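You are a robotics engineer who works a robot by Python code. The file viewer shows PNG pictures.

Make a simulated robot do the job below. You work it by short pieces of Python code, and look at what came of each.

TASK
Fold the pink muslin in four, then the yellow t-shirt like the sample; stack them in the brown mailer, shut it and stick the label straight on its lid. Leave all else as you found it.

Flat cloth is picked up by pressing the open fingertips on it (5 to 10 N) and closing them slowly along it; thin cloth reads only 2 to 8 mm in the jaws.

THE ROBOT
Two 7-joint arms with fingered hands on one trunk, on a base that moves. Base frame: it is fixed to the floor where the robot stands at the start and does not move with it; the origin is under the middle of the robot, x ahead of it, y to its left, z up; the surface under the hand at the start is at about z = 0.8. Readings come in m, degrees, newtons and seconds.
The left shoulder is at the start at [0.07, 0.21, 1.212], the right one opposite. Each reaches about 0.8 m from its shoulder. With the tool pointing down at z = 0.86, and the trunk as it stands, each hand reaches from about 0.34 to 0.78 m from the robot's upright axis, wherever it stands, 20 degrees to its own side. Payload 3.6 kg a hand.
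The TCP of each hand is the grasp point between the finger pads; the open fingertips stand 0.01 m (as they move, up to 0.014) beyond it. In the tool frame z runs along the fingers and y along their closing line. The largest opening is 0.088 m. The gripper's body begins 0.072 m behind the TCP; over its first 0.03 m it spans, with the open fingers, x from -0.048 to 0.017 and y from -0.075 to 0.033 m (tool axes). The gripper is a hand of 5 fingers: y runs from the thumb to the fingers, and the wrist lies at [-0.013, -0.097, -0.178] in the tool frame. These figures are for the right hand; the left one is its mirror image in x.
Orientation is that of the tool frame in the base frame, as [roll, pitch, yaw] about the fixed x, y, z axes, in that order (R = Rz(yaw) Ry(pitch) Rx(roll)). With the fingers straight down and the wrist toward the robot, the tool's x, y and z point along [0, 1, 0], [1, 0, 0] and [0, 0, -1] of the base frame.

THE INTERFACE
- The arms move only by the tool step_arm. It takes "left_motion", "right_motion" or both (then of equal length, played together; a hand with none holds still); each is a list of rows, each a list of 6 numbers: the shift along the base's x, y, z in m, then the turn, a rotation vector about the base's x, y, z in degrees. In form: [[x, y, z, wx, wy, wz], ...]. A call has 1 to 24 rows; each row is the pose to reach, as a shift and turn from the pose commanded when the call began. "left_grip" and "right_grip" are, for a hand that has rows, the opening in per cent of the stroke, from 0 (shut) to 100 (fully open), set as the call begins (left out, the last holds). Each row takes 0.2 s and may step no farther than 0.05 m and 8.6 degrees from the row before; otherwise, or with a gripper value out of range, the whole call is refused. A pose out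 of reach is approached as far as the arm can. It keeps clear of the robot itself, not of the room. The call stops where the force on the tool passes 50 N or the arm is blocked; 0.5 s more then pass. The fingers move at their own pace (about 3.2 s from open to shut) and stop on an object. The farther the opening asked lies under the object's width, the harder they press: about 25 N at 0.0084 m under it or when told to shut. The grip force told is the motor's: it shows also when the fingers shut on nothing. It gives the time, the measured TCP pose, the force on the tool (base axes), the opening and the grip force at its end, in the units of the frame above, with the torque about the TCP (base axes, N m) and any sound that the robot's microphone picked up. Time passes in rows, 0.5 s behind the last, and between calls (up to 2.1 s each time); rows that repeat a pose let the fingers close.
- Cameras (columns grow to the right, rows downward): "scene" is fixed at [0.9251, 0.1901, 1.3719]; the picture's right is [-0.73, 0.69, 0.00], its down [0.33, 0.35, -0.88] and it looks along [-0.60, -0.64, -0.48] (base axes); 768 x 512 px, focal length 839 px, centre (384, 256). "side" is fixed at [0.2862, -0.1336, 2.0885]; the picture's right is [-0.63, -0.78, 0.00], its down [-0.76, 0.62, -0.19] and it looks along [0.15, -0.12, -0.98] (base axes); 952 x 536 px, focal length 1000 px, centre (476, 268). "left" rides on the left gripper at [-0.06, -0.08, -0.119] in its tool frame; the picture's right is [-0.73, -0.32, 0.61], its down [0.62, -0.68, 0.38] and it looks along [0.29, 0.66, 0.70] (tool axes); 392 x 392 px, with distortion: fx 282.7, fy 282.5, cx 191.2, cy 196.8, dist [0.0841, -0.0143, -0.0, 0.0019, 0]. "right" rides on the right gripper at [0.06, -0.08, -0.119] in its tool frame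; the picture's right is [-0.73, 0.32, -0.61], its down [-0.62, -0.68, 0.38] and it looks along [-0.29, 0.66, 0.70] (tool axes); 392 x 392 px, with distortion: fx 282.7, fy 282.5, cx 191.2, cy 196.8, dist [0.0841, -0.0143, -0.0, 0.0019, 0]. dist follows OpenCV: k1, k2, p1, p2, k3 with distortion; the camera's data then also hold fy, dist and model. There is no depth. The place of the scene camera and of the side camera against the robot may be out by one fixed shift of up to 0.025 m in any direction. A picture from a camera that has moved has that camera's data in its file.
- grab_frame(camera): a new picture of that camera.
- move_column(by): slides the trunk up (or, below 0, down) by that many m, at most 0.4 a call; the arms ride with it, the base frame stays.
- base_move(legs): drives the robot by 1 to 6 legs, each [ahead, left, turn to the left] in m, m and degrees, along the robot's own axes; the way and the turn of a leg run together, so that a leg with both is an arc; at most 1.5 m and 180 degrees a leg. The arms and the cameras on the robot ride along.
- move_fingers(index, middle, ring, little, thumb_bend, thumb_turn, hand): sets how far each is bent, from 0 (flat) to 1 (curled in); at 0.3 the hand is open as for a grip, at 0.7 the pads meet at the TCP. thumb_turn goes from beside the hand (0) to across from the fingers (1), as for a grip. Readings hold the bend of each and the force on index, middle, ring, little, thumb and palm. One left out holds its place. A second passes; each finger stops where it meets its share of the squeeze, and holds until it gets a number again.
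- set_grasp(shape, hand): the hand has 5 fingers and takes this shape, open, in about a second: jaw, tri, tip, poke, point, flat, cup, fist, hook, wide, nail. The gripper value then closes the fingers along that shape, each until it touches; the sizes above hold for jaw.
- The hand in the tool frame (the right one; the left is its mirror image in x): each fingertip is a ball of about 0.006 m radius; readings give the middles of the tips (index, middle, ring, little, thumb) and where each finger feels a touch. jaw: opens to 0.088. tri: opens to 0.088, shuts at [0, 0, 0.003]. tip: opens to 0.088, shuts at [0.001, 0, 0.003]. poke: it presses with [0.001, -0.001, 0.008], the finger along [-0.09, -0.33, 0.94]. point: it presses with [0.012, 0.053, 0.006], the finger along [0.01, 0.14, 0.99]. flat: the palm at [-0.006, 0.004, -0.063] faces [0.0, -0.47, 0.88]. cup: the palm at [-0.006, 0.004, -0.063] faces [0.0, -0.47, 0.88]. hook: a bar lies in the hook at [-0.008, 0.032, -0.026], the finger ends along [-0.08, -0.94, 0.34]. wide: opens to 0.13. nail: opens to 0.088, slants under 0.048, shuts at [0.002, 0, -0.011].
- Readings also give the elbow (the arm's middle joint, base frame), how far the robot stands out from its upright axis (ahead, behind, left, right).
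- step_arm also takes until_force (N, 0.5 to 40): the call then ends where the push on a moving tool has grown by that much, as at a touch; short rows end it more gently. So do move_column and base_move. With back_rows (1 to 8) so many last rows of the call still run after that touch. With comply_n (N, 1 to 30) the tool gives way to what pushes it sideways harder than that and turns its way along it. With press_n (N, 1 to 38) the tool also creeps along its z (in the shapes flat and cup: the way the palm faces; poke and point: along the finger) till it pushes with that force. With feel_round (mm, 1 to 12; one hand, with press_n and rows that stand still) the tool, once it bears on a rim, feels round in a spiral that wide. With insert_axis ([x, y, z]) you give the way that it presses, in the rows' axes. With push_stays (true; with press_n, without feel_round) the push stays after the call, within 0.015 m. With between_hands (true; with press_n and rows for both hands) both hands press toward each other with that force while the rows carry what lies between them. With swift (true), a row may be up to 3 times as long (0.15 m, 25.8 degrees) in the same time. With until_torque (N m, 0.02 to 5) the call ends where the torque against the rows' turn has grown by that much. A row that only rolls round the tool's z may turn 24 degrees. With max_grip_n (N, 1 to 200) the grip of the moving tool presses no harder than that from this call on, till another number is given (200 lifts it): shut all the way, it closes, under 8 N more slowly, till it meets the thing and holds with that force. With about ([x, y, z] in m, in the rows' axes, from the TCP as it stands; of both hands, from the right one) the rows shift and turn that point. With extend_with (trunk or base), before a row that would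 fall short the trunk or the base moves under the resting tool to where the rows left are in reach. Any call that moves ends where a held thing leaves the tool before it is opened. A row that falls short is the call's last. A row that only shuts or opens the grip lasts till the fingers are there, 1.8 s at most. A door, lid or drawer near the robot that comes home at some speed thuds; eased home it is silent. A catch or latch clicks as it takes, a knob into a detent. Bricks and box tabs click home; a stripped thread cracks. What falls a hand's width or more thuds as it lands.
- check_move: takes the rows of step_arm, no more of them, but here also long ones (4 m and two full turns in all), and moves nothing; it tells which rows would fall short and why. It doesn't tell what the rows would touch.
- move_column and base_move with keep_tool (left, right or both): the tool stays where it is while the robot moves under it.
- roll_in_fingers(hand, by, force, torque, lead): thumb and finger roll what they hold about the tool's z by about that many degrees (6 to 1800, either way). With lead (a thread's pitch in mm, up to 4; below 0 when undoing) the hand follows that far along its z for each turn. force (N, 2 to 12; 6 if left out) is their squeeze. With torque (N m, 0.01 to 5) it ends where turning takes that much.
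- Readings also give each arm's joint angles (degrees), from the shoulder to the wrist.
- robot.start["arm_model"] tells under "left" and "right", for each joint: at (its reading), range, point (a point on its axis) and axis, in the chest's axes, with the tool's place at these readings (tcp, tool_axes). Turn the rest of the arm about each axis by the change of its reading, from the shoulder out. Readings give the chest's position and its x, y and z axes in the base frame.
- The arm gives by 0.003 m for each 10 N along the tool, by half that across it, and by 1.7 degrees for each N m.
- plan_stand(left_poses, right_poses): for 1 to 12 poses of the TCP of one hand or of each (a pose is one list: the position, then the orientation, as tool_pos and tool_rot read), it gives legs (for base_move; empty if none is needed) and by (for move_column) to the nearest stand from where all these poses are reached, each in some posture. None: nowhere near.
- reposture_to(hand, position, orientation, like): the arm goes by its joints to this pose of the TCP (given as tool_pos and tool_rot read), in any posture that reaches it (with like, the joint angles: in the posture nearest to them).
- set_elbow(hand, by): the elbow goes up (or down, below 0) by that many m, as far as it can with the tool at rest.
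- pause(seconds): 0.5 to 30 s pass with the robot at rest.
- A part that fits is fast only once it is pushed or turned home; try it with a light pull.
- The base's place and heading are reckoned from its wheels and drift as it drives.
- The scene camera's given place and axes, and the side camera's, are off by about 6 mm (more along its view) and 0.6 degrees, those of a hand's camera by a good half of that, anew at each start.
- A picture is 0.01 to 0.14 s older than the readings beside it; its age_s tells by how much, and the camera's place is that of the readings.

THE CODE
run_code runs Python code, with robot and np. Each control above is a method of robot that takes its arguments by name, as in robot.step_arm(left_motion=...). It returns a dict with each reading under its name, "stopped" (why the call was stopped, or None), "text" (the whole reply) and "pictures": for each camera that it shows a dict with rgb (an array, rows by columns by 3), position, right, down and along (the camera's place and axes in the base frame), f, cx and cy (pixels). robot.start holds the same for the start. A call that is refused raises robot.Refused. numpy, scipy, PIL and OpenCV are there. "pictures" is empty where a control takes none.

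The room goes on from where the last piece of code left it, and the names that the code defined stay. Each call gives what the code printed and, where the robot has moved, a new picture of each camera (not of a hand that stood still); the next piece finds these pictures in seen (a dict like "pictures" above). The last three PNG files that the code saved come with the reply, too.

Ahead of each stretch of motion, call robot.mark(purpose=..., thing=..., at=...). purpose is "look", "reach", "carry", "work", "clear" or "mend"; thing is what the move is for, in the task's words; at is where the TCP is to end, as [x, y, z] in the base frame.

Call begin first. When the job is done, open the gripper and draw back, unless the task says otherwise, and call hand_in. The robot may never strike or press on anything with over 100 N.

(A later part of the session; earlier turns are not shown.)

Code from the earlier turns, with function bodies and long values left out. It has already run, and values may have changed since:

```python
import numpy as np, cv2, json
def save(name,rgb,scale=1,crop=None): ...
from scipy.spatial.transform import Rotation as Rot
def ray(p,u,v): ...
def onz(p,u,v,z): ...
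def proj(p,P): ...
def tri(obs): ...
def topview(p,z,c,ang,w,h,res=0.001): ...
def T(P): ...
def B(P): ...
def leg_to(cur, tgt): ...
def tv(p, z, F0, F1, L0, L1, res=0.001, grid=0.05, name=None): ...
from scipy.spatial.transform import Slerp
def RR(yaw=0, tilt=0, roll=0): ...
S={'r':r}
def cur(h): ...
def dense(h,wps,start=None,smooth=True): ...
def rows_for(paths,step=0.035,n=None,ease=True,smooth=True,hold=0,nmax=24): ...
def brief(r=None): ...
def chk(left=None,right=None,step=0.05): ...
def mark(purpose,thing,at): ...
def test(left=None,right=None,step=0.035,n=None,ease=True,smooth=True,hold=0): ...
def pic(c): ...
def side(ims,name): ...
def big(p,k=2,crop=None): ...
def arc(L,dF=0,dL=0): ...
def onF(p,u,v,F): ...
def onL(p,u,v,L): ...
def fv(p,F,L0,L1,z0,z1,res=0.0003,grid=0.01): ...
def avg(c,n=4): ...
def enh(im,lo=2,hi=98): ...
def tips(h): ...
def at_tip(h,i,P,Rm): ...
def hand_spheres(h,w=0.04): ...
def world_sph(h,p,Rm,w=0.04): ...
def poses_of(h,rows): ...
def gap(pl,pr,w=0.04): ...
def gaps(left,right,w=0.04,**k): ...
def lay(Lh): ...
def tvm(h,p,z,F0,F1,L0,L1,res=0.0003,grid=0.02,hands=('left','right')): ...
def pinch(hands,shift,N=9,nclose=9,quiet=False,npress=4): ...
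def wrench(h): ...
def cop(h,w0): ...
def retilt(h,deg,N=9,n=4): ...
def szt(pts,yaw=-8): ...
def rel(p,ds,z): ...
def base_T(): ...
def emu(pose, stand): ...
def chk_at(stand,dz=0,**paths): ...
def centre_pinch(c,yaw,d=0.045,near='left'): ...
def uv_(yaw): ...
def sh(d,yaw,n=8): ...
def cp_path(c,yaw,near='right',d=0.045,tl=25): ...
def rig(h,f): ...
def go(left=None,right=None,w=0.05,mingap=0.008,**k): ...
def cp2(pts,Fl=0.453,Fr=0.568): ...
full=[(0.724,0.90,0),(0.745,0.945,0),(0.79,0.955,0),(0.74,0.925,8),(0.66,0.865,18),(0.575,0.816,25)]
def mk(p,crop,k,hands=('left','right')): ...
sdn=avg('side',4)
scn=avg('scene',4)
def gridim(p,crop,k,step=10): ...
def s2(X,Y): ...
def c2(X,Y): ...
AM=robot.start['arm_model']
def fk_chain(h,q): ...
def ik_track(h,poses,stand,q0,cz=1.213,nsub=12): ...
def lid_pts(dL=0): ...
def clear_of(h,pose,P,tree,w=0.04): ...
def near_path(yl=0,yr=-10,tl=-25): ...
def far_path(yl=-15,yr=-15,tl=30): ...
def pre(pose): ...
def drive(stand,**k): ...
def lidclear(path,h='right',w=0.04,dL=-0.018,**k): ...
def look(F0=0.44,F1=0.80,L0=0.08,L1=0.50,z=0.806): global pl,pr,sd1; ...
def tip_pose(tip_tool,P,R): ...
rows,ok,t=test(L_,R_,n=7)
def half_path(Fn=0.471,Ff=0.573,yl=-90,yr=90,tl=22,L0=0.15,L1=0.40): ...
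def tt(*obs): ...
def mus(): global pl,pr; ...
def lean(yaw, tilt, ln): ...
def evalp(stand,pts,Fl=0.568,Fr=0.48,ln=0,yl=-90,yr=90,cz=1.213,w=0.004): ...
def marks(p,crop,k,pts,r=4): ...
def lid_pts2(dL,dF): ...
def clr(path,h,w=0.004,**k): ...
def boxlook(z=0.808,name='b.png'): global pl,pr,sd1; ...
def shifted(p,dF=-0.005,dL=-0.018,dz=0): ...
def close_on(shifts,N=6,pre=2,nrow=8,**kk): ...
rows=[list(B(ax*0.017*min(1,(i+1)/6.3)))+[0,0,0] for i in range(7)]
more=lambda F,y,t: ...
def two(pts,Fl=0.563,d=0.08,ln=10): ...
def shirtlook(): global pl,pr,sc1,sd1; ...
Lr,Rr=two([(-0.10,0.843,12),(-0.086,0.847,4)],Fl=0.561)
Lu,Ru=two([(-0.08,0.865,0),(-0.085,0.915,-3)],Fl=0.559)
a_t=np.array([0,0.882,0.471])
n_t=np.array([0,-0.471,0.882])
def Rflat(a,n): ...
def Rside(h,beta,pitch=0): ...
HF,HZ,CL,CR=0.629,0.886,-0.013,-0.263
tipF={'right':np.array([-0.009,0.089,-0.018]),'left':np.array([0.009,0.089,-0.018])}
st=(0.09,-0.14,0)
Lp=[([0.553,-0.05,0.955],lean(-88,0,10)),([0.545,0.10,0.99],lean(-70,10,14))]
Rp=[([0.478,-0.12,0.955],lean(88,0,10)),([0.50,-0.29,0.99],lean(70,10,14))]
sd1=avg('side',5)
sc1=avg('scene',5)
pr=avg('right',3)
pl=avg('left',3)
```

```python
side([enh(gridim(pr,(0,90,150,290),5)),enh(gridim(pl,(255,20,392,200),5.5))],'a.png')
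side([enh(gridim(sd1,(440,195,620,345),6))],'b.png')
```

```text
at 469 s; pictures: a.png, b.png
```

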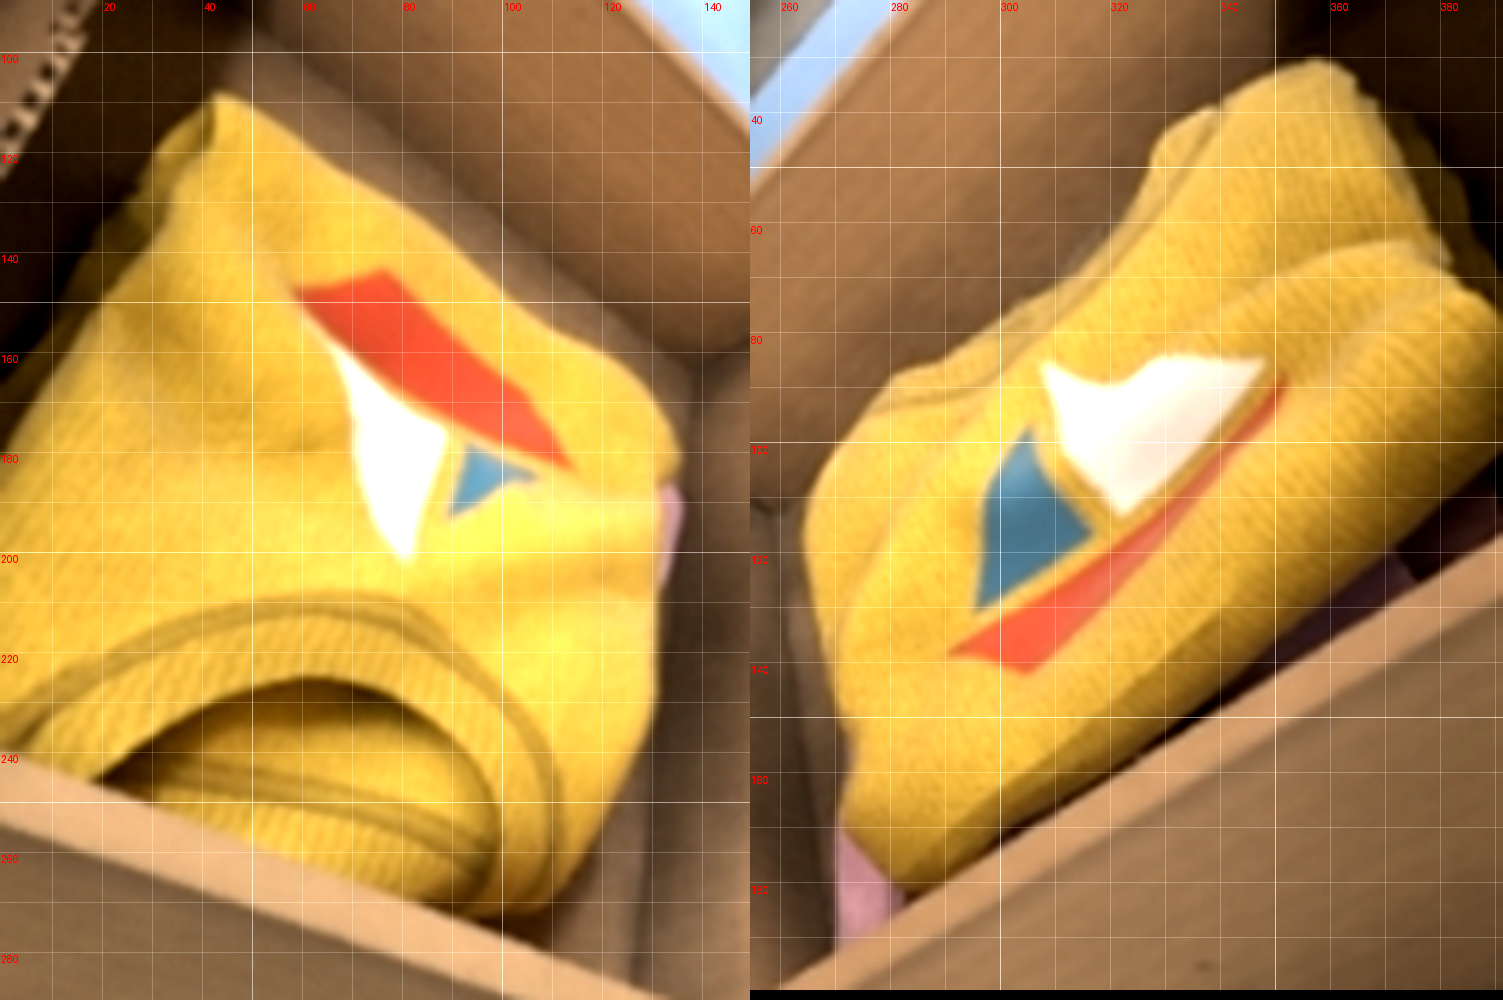

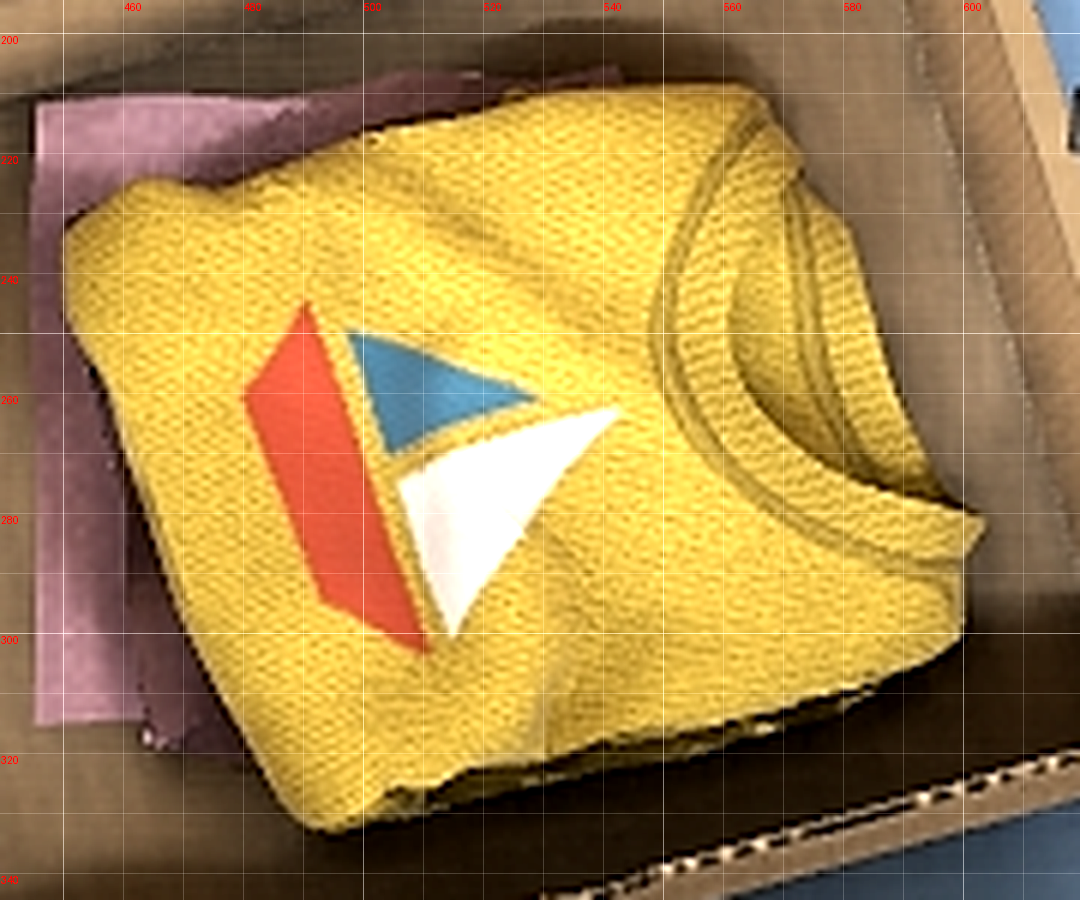

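```python
sds=shifted(sd1)
for nm,a,b,c in [('hull far top',(114.5,183.7),(290,138.6),(490.5,244.5)),('hull near top',(57,147.5),(352,87.5),(511,303.5)),('sail top',(81,202.5),(307.5,85.5),(543,262.3)),('sail foot',(89,175.5),(322.5,113.5),(505.8,275)),('blue top',(89.5,193.3),(305.5,97),(529.5,261)),('hull far bottom',(104.5,168.5),(305,142.5),(480,260.5))]:
    print(nm,tt((pr,*a),(pl,*b)),tt((pr,*a),(pl,*b),(sds,*c)))
```

```text
hull far top (array([ 0.5649, -0.1179,  0.8409]), array([0.0015, 0.0015])) (array([ 0.5649, -0.1176,  0.8409]), array([0.0014, 0.0015, 0.0003]))
hull near top (array([ 0.4838, -0.1227,  0.8416]), array([0.0012, 0.0012])) (array([ 0.484 , -0.1221,  0.8416]), array([0.0015, 0.0012, 0.0007]))
sail top (array([ 0.5227, -0.1762,  0.8467]), array([0.0014, 0.0014])) (array([ 0.523 , -0.1754,  0.8466]), array([0.0017, 0.0014, 0.0009]))
sail foot (array([ 0.5258, -0.1275,  0.836 ]), array([0.0028, 0.0028])) (array([ 0.5246, -0.1267,  0.8361]), array([0.0041, 0.0016, 0.0025]))
blue top (array([ 0.5295, -0.1592,  0.8466]), array([0.0011, 0.0011])) (array([ 0.5296, -0.159 ,  0.8466]), array([0.0012, 0.0011, 0.0003]))
hull far bottom (array([ 0.5499, -0.0998,  0.8363]), array([0.0018, 0.0018])) (array([ 0.5496, -0.0995,  0.8363]), array([0.0016, 0.002 , 0.0006]))
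at 469 s; pictures: none, as the robot has not moved
```

```python
mark('reach','brown mailer',[0.41,-0.49,0.99])
drive((0.0,-0.15,0))
S['r']=robot.set_grasp(shape='flat',hand='left'); S['r']=robot.set_grasp(shape='flat',hand='right'); brief()
print(S['r']['left_fingertips']); print(S['r']['right_fingertips']); print(S['r']['left_bend'])
pl=avg('left',3); pr=avg('right',3); side([big(pl,2),big(pr,2)],'a.png')
```

```text
[-0.092 -0.198 -0.469]
t 470.6 stopped None base [-0.0007 -0.1424] -0.6313685140804637 chest z 1.2138
left [ 0.4527 -0.1031  0.9904] yaw -69.9 tilt 14.9 roll 13.2 F [ 1.  -0.   1.6] w 0.0483 g 0.0 ff [0.0, 0.0, 0.0, 0.0, 0.0, 0.1] q [71.6, 52.8, -84.6, 125.0, 58.9, -37.3, 4.3]
right [ 0.4021 -0.4922  0.9902] yaw 68.6 tilt 14.8 roll -13.2 F [-1.3 -0.1  1.4] w 0.0486 g 0.0 ff [0.0, 0.1, 0.1, 0.0, 0.0, 0.0] q [70.4, 97.3, -86.7, 113.5, 137.5, -42.6, -88.2]
['stops so far: 4, the hardest at 75 N']
t 472.4 stopped None base [-0.0007 -0.1424] -0.6313685140804637 chest z 1.2137
left [ 0.4535 -0.102   0.99  ] yaw -69.8 tilt 15.0 roll 13.2 F [0.8 0.1 2. ] w 0.0806 g 0.1 ff [0.0, 0.0, 0.0, 0.0, 0.0, 0.0] q [71.6, 52.8, -84.6, 125.0, 59.0, -37.3, 4.3]
right [ 0.4028 -0.491   0.9903] yaw 68.6 tilt 14.7 roll -13.2 F [-1.3 -0.3  1.6] w 0.0806 g 0.1 ff [0.0, 0.1, 0.0, 0.0, 0.0, 0.0] q [70.4, 97.3, -86.7, 113.5, 137.5, -42.6, -88.1]
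['stops so far: 4, the hardest at 75 N']
[[-0.0094, 0.0803, -0.02], [0.009, 0.0888, -0.0163], [0.0277, 0.0816, -0.02], [0.0469, 0.0653, -0.0312], [-0.0351, 0.0467, -0.0404]]
[[0.0097, 0.079, -0.0192], [-0.0092, 0.0844, -0.0115], [-0.0276, 0.0789, -0.0166], [-0.045, 0.0606, -0.026], [0.0392, 0.0439, -0.0396]]
[0.01, 0.01, 0.0, 0.0, 0.32, 0.0]
at 472 s; pictures: scene, right, left, side, a.png
```

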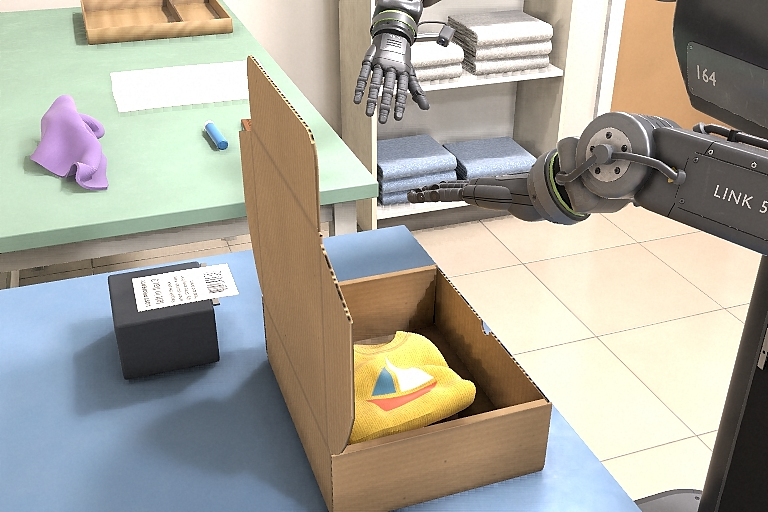

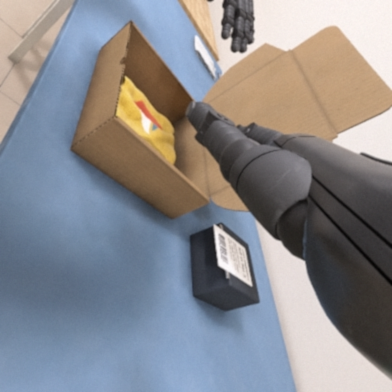

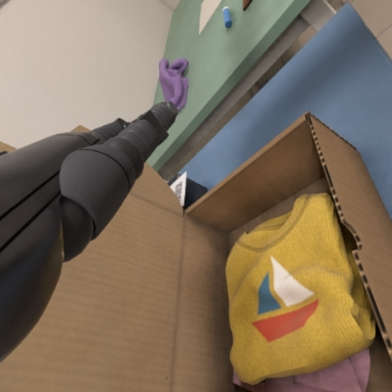

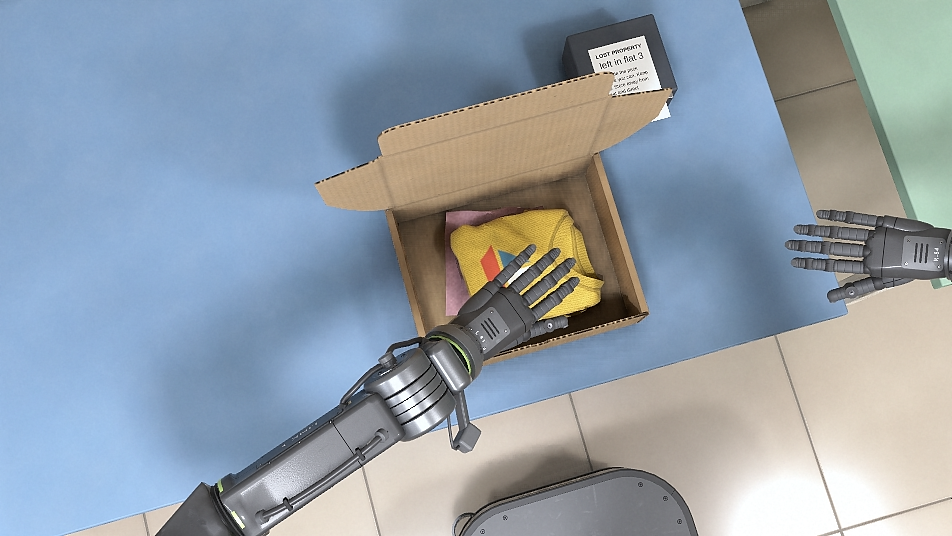

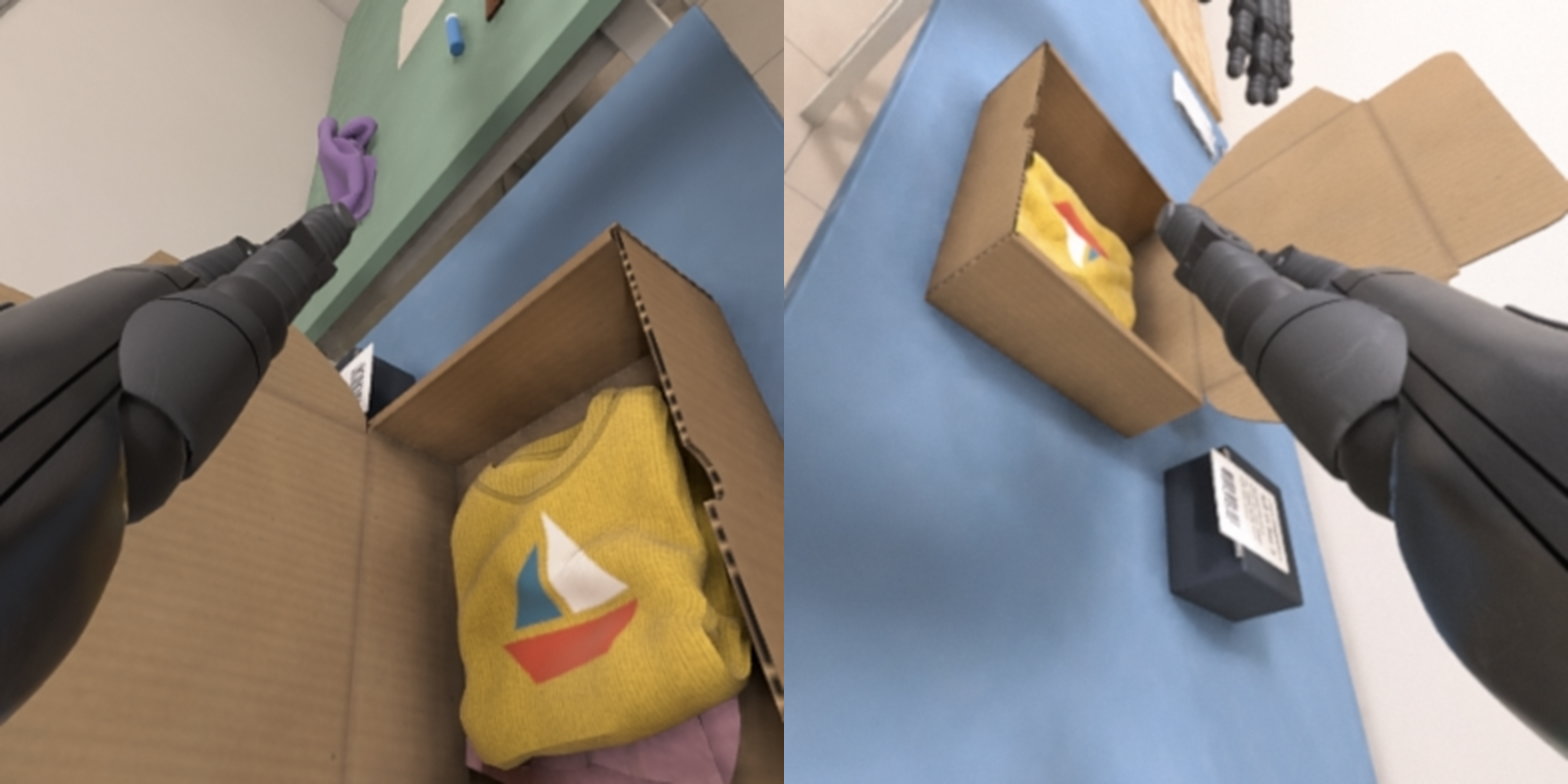

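```python
sd1=avg('side',4); sc1=avg('scene',4); pl=avg('left',5); pr=avg('right',5)
S['r']=robot.grab_frame(camera='side') if False else S['r']
pts=list(tips('left'))+list(tips('right'))
side([marks(sd1,(480,225,620,345),6,pts),marks(sd1,(770,195,910,315),6,pts)],'a.png')
side([enh(gridim(pl,(160,90,392,260),4)),enh(gridim(pr,(50,0,392,330),2.8))],'b.png')
```

```text
at 472 s; pictures: a.png, b.png
```

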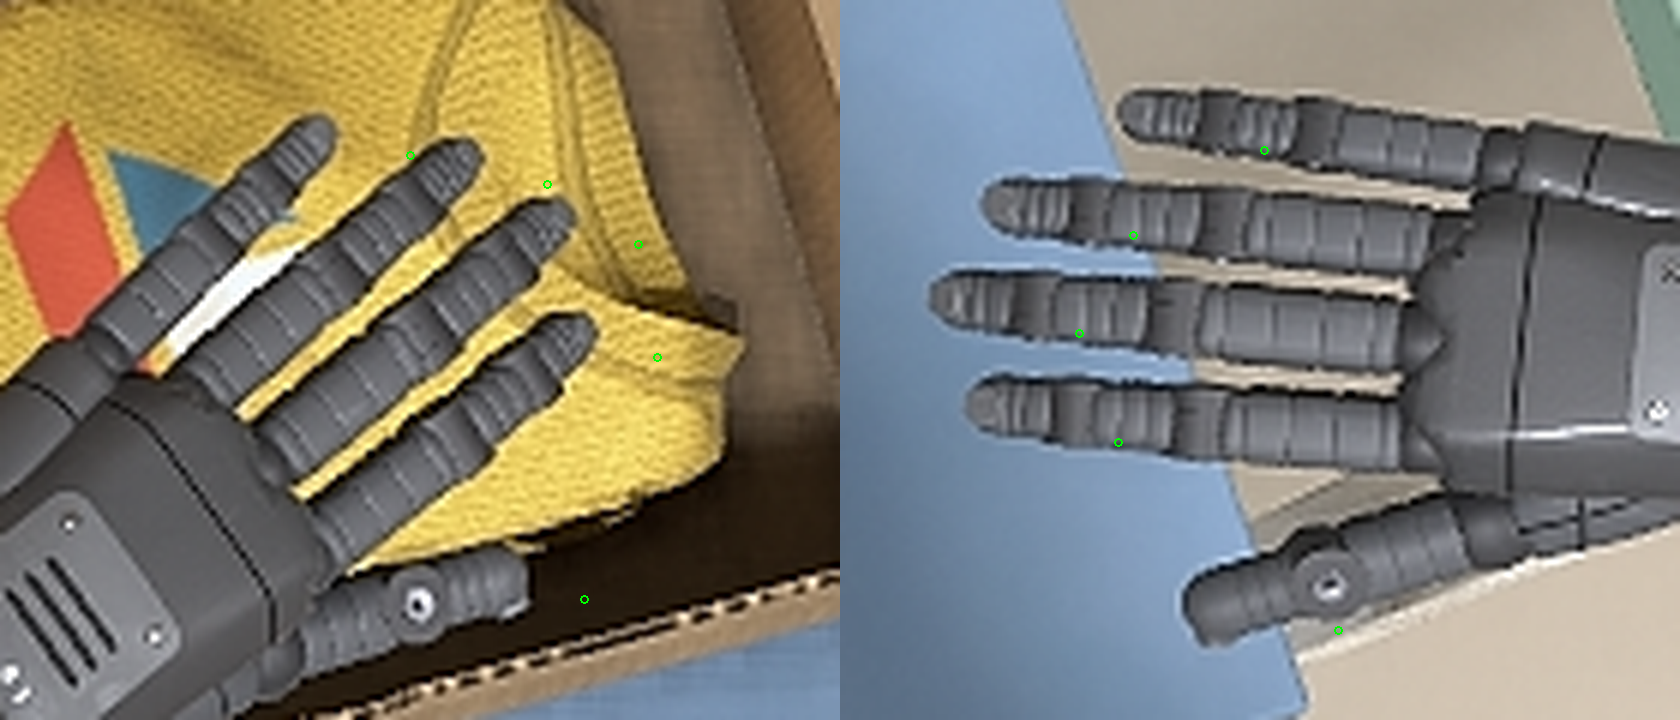

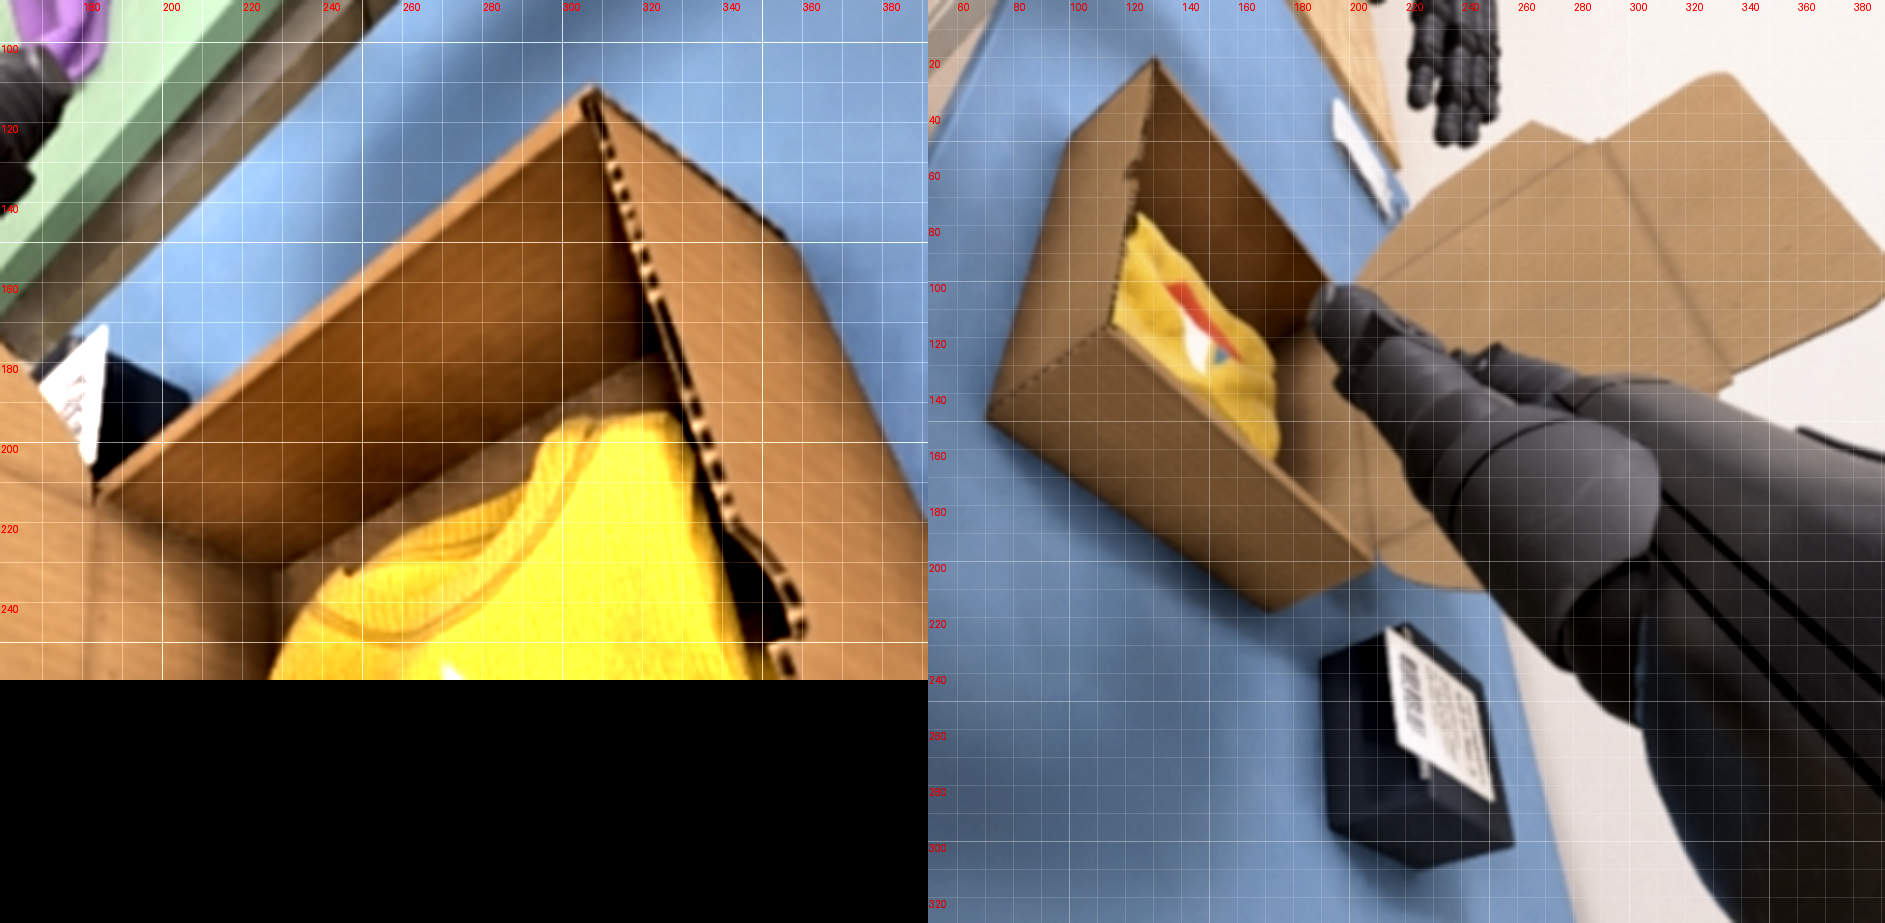

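```python
obsL=[(575,337),(552,222),(458,162),(314,139)]; obsR=[(990-840,405),(956-840,300),(1006-840,207),(1141-840,115)]
for h,obs,c0 in (('left',obsL,(480,225)),('right',obsR,(770,195))):
    tp=tips(h); d=[]
    for i,(x,y) in enumerate(obs):
        P=T(onz(sd1,x/6+c0[0]-0.5,y/6+c0[1]-0.5,tp[i][2])); d.append(tp[i]-P)
    print(h,np.round(d,4)[:,:2].tolist(),np.round(np.mean(d,0),4))
print('front right top',tt((pl,308,111.5),(pr,114,116)))
print('back right top',tt((pl,184,210),(pr,209.5,199)))
print('front right bottom',tt((pl,360,153),(pr,70,148)))
print('label near right',tt((pl,186,170.5),(pr,217,266)),'near left',tt((pl,182,205.5),(pr,213,223.5)))
for nm,uv,z in [('front left top',(130.5,20),0.886),('front right top',(114,116),0.886),('back right top',(209.5,199),0.886),('fr bottom',(70,148),0.801),('br bottom',(171,218),0.801)]:
    print(nm,np.round(T(onz(pr,*uv,z)),4))
for nm,uv in [('L wing top out',(265,43)),('crease left',(290,50)),('crease right',(336,133))]: print(nm,np.round(onF(pr,*uv,0.629),4))
```

```text
left [[-0.0076, -0.0131], [-0.0081, -0.0138], [-0.0082, -0.0142], [-0.0075, -0.0157]] [-0.0079 -0.0142  0.    ]
right [[-0.0127, -0.02], [-0.0119, -0.0195], [-0.0113, -0.0204], [-0.0122, -0.0192]] [-0.012  -0.0198  0.    ]
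front right top (array([ 0.4186, -0.2745,  0.8888]), array([0.0012, 0.0012]))
back right top (array([ 0.6296, -0.2741,  0.8918]), array([0.0021, 0.0021]))
front right bottom (array([ 0.4198, -0.2719,  0.8039]), array([0.0003, 0.0003]))
label near right (array([ 0.654 , -0.3821,  0.8787]), array([0.0027, 0.0027])) near left (array([ 0.6567, -0.3046,  0.8792]), array([0.0027, 0.0027]))
front left top [ 0.4208 -0.0033  0.886 ]
front right top [ 0.4191 -0.271   0.886 ]
back right top [ 0.6361 -0.2677  0.886 ]
fr bottom [ 0.4208 -0.2689  0.801 ]
br bottom [ 0.6365 -0.2708  0.801 ]
L wing top out [0.629  0.0532 1.0609]
crease left [ 0.629  -0.0204  1.0946]
crease right [ 0.629  -0.2586  1.0969]
at 472 s; pictures: none, as the robot has not moved
```

```python
HF,HZ,CL,CR=0.629,0.889,-0.014,-0.263
tipF={'right':np.array([-0.009,0.088,-0.015]),'left':np.array([0.009,0.088,-0.015])}
SG={'left':1,'right':-1}; CC={'left':CL,'right':CR}
def wingpose(h,phi,beta,gap=0,z=1.02,alpha=0,pitch=0,dd=0.047):
    o=SG[h]; b=np.radians(beta); f=np.radians(phi)
    a=np.array([np.cos(b),-o*np.sin(b)]); n=np.array([-np.sin(b),-o*np.cos(b)])
    u=np.array([-np.sin(f),o*np.cos(f)]); nu=np.array([np.cos(f),o*np.sin(f)]); C=np.array([HF,CC[h]])
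    if phi<=90-beta: t=C+0.074*u+0.027*a-(0.0075+gap)*n
    else: t=C+dd*u+(0.0075+gap)*nu
    return tip_pose(tipF[h],[t[0],t[1],z],Rside(h,beta,pitch))
PP={}
for h in ('left','right'):
    o=SG[h]; R1=Rside(h,45); Rm=Slerp([0,1],Rot.from_matrix([cur(h)[1],R1]))(0.6).as_matrix()
    mid=[0.52,0.06,1.02] if h=='left' else [0.51,-0.41,1.02]
    PP[h]=[tip_pose(tipF[h],mid,Rm),tip_pose(tipF[h],[0.615,CC[h]+o*0.125,1.02],R1),wingpose(h,0,45,gap=0.016)]
    print(h,[np.round(p+R@tipF[h],3) for p,R in PP[h]])
rows,ok,t=test(PP['left'],PP['right'],0.035,None); print(ok,t,len(rows['left_motion']))
for h in PP:
    ps=poses_of(h,rows[h+'_motion']); o=ik_track(h,ps,base_T(),S['r'][h+'_joint angles'])
    print(h,[np.round(o[i][0]) for i in (0,len(o)//2,-1)],np.round(o[-1][1][3],2))
    print(np.round([p+R@tipF[h] for p,R in ps[::2]],3).tolist())
full={h:PP[h]+[wingpose(h,p,b) for p,b in [(0,45),(25,42),(55,35),(90,28),(120,20)]] for h in PP}
print(chk_at(base_T(),**full))
```

```text
left [array([0.52, 0.06, 1.02]), array([0.615, 0.111, 1.02 ]), array([0.665, 0.058, 1.02 ])]
right [array([ 0.51, -0.41,  1.02]), array([ 0.615, -0.388,  1.02 ]), array([ 0.665, -0.335,  1.02 ])]
Traceback (most recent call last):
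  File "code189", line 17, in <module>
    rows,ok,t=test(PP['left'],PP['right'],0.035,None); print(ok,t,len(rows['left_motion']))
              ~~~~^^^^^^^^^^^^^^^^^^^^^^^^^^^^^^^^^^^
  File "code8", line 4, in test
    rows=rows_for(paths,step,n,ease,smooth,hold)
  File "code6", line 45, in rows_for
    if N+hold>nmax: raise ValueError('too many rows %d'%N)
                    ^^^^^^^^^^^^^^^^^^^^^^^^^^^^^^^^^^^^^^
ValueError: too many rows 25
at 472 s; pictures: none, as the robot has not moved
```

```python
rows,ok,t=test(PP['left'],PP['right'],0.04,None); print(ok,t,len(rows['left_motion']))
for h in PP:
    ps=poses_of(h,rows[h+'_motion']); o=ik_track(h,ps,base_T(),S['r'][h+'_joint angles'])
    print(h,[np.round(o[i][0]) for i in (0,len(o)//2,-1)],np.round(o[-1][1][3],2))
    print(np.round([p+R@tipF[h] for p,R in ps[::2]],3).tolist())
full={h:PP[h]+[wingpose(h,p,b) for p,b in [(0,45),(25,42),(55,35),(90,28),(120,20)]] for h in PP}
print(chk_at(base_T(),**full))
```

```text
True ['every row is in reach'] 22
left [array([ 71.,  55., -85., 126.,  60., -37.,   5.]), array([ 45.,  76., -66.,  96., 162., -52., -49.]), array([ 45.,  48., -48.,  64., 157., -62.,  -9.])] [0.25 0.28 1.07]
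[[0.482, -0.169, 1.029], [0.485, -0.133, 1.032], [0.492, -0.079, 1.034], [0.5, -0.026, 1.033], [0.509, 0.018, 1.029], [0.517, 0.051, 1.023], [0.529, 0.074, 1.018], [0.556, 0.093, 1.022], [0.591, 0.107, 1.025], [0.626, 0.105, 1.02], [0.656, 0.068, 1.02]]
right [array([ 70.,  97., -87., 113., 139., -44., -88.]), array([ 40.,  77., -60.,  88., 162., -63., -51.]), array([ 47.,  46., -51.,  63., 157., -62.,  -9.])] [ 0.25 -0.56  1.07]
[[0.434, -0.415, 1.029], [0.441, -0.415, 1.031], [0.454, -0.414, 1.034], [0.47, -0.414, 1.033], [0.487, -0.413, 1.029], [0.504, -0.411, 1.023], [0.524, -0.409, 1.018], [0.554, -0.406, 1.022], [0.59, -0.398, 1.025], [0.626, -0.379, 1.02], [0.656, -0.344, 1.02]]
['every row is in reach']
at 472 s; pictures: scene, side
```

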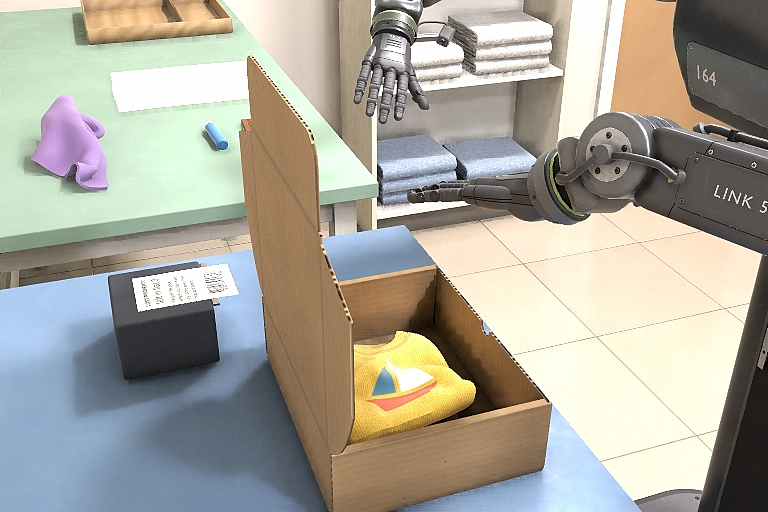

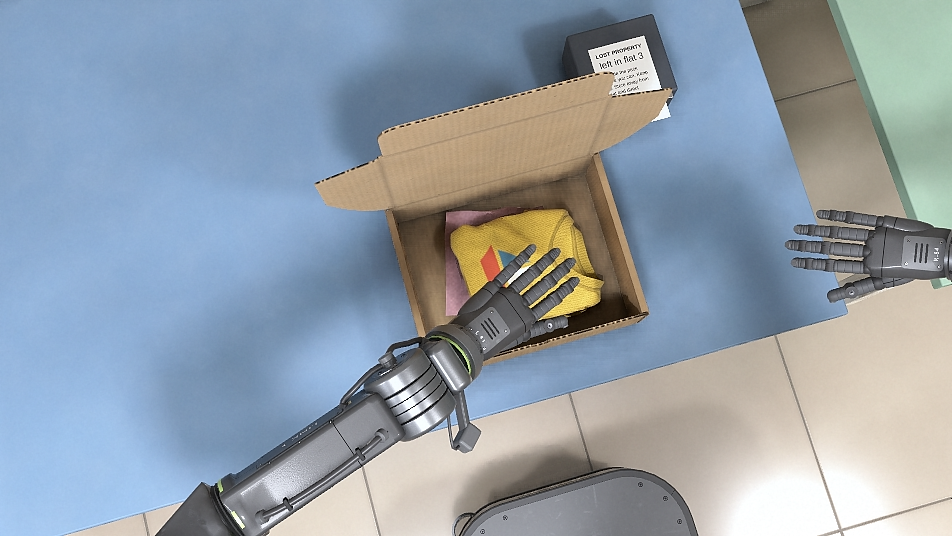

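```python
print(tipF)
for h in PP:
    for p,R in PP[h]:
        print(h,np.round(p,3))
sd=avg('side',3); sc=avg('scene',3)
from PIL import Image
Image.fromarray(np.uint8(np.clip(sd['rgb'],0,255))).save('sd.png')
Image.fromarray(np.uint8(np.clip(sc['rgb'],0,255))).save('sc.png')
```

```text
{'right': array([-0.009,  0.088, -0.015]), 'left': array([ 0.009,  0.088, -0.015])}
left [0.442 0.093 0.99 ]
left [0.526 0.122 1.029]
left [0.576 0.069 1.029]
right [ 0.432 -0.442  0.991]
right [ 0.526 -0.399  1.029]
right [ 0.576 -0.346  1.029]
at 472 s; pictures: sd.png, sc.png
```

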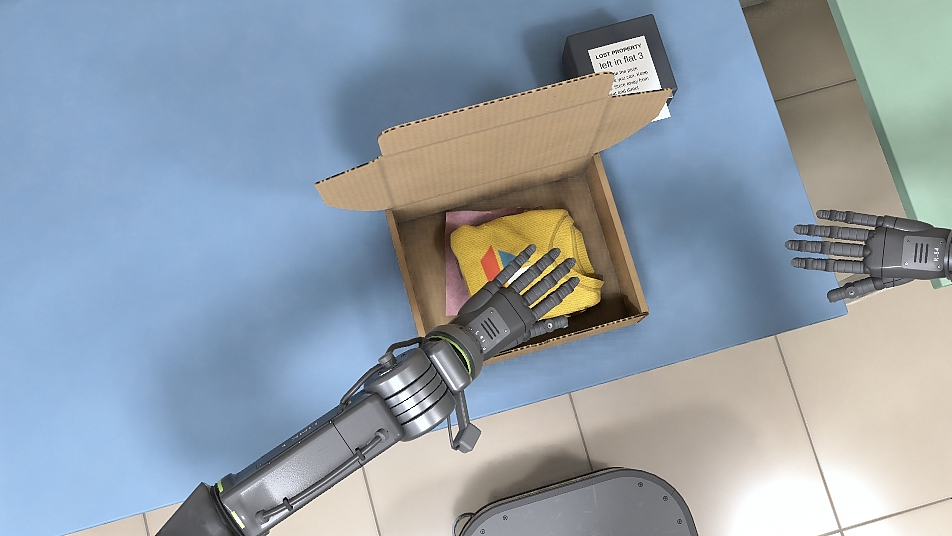

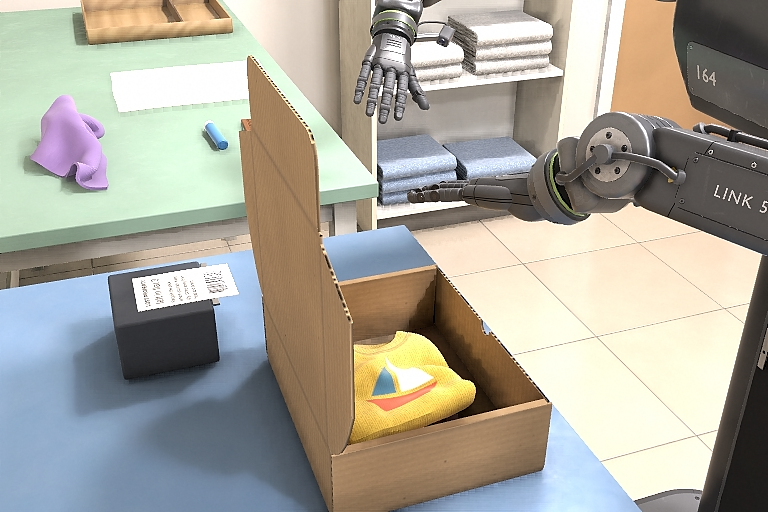

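```python
mark('reach','brown mailer',PP['right'][-1][0])
r=go(PP['left'],PP['right'],step=0.04)
brief()
```

```text
t 478.0 stopped None base [-0.0007 -0.1424] -0.6313685140804637 chest z 1.2137
left [0.5762 0.0692 1.0289] yaw 163.4 tilt 179.8 roll -89.8 F [1.1 1.8 0.8] w 0.0806 g 0.0 ff [0.0, 0.0, 0.1, 0.0, 0.0, 0.0] q [40.6, 42.7, -34.7, 61.8, 144.1, -66.7, -3.3]
right [ 0.576  -0.3458  1.0285] yaw 62.1 tilt 45.1 roll 89.9 F [-3.2 -1.9  0.5] w 0.0806 g 0.1 ff [0.1, 0.1, 0.1, 0.1, 0.0, 0.0] q [42.0, 41.8, -37.6, 62.6, 144.6, -64.8, -3.6]
["left joints allow a turn about the tool's z of: [30.0, -70.0]", "right joints allow a turn about the tool's z of: [70.0, -30.0]", 'stops so far: 4, the hardest at 75 N']
t 478.0 stopped None base [-0.0007 -0.1424] -0.6313685140804637 chest z 1.2137
left [0.5762 0.0692 1.0289] yaw 163.4 tilt 179.8 roll -89.8 F [1.1 1.8 0.8] w 0.0806 g 0.0 ff [0.0, 0.0, 0.1, 0.0, 0.0, 0.0] q [40.6, 42.7, -34.7, 61.8, 144.1, -66.7, -3.3]
right [ 0.576  -0.3458  1.0285] yaw 62.1 tilt 45.1 roll 89.9 F [-3.2 -1.9  0.5] w 0.0806 g 0.1 ff [0.1, 0.1, 0.1, 0.1, 0.0, 0.0] q [42.0, 41.8, -37.6, 62.6, 144.6, -64.8, -3.6]
["left joints allow a turn about the tool's z of: [30.0, -70.0]", "right joints allow a turn about the tool's z of: [70.0, -30.0]", 'stops so far: 4, the hardest at 75 N']
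at 478 s; pictures: scene, right, left, side
```

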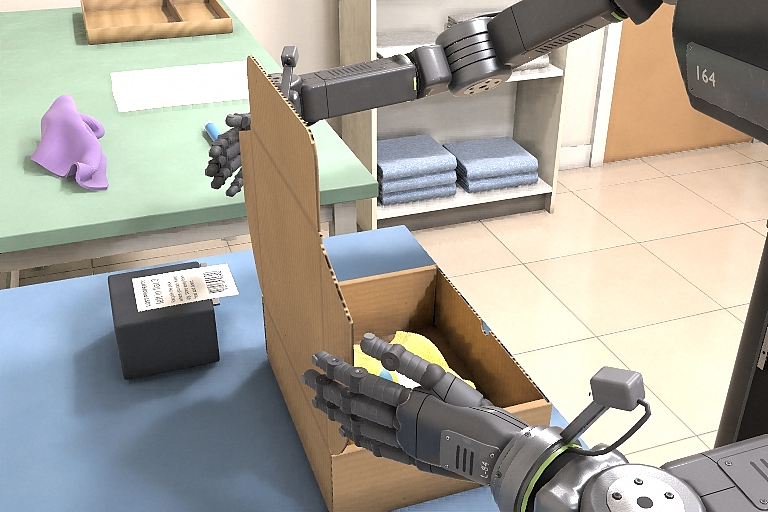

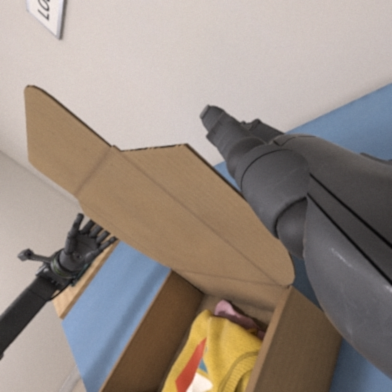

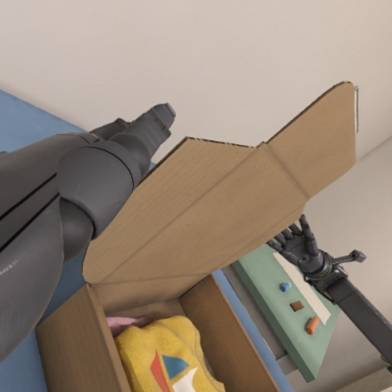

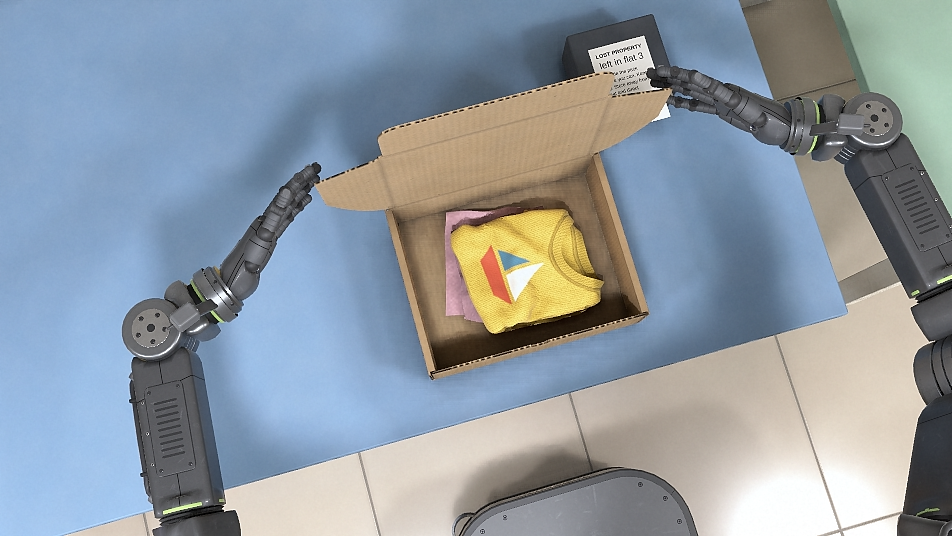

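```python
seq=[(0,45),(25,42),(50,36)]
Lp=[wingpose('left',*s) for s in seq]; Rp=[wingpose('right',*s) for s in seq]
for p in Lp+Rp: print(np.round(p[0],3))
mark('work','brown mailer',Rp[-1][0])
r=go(Lp,Rp,step=0.012)
```

```text
[0.565 0.057 1.029]
[0.534 0.047 1.029]
[0.509 0.021 1.029]
[ 0.565 -0.334  1.029]
[ 0.534 -0.324  1.029]
[ 0.509 -0.298  1.029]
t 480.4 stopped None base [-0.0007 -0.1424] -0.6313685140804637 chest z 1.2135
left [0.5104 0.0231 1.0287] yaw 0.3 tilt -7.6 roll -89.3 F [2.6 7.2 0.9] w 0.0806 g 0.1 ff [0.6, 0.0, 4.0, 2.4, 0.1, 0.0] q [17.3, 51.1, -24.9, 96.9, 140.3, -39.2, 2.8]
right [ 0.5097 -0.3003  1.029 ] yaw -55.6 tilt -63.0 roll 89.8 F [-4.5 -7.5  1.2] w 0.0806 g 0.0 ff [0.0, 0.0, 0.0, 0.0, 5.5, 0.2] q [19.8, 50.3, -28.6, 97.3, 140.7, -37.1, 2.7]
["left joints allow a turn about the tool's z of: [60.0, -100.0]", "right joints allow a turn about the tool's z of: [110.0, -60.0]", 'stops so far: 4, the hardest at 75 N']
at 480 s; pictures: scene, right, left, side
```

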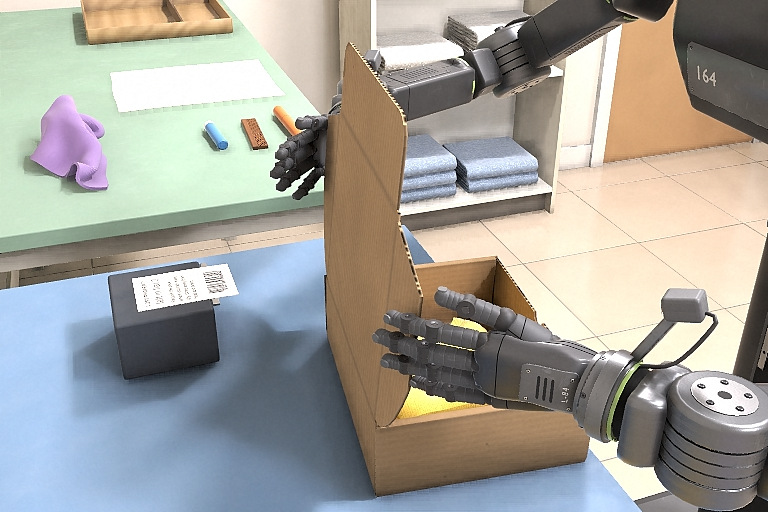

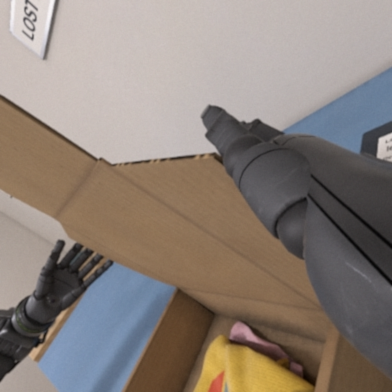

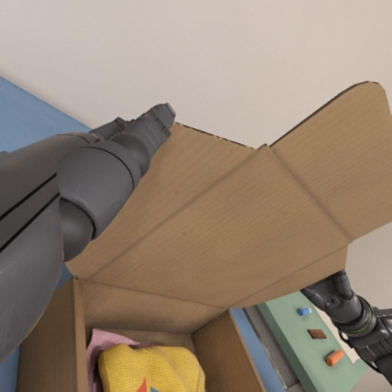

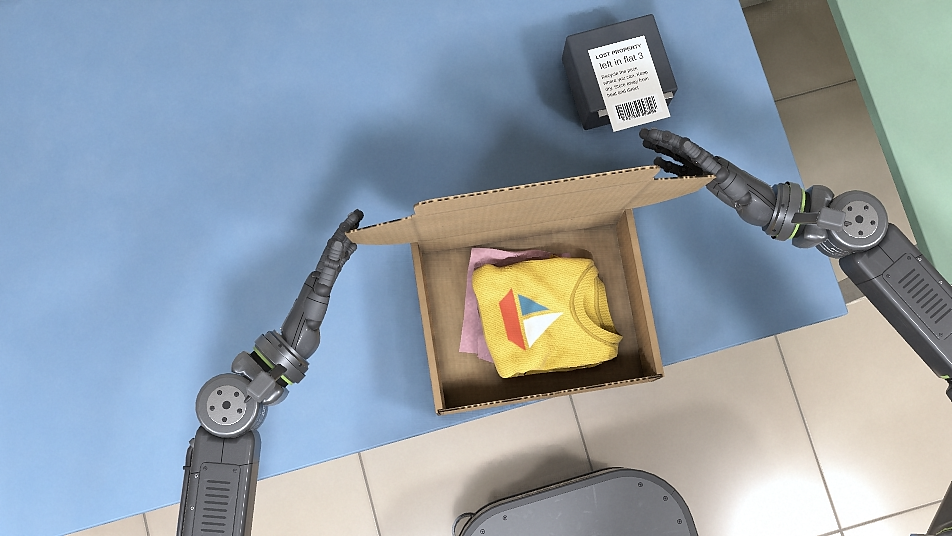

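```python
sd1=avg('side',4); sc1=avg('scene',4); lf1=avg('left',3); rt1=avg('right',3)
side([gridim(sd1,(320,110,760,440),3)],'a.png')
side([gridim(sc1,(260,20,640,512),2)],'b.png')
```

```text
at 480 s; pictures: a.png, b.png
```

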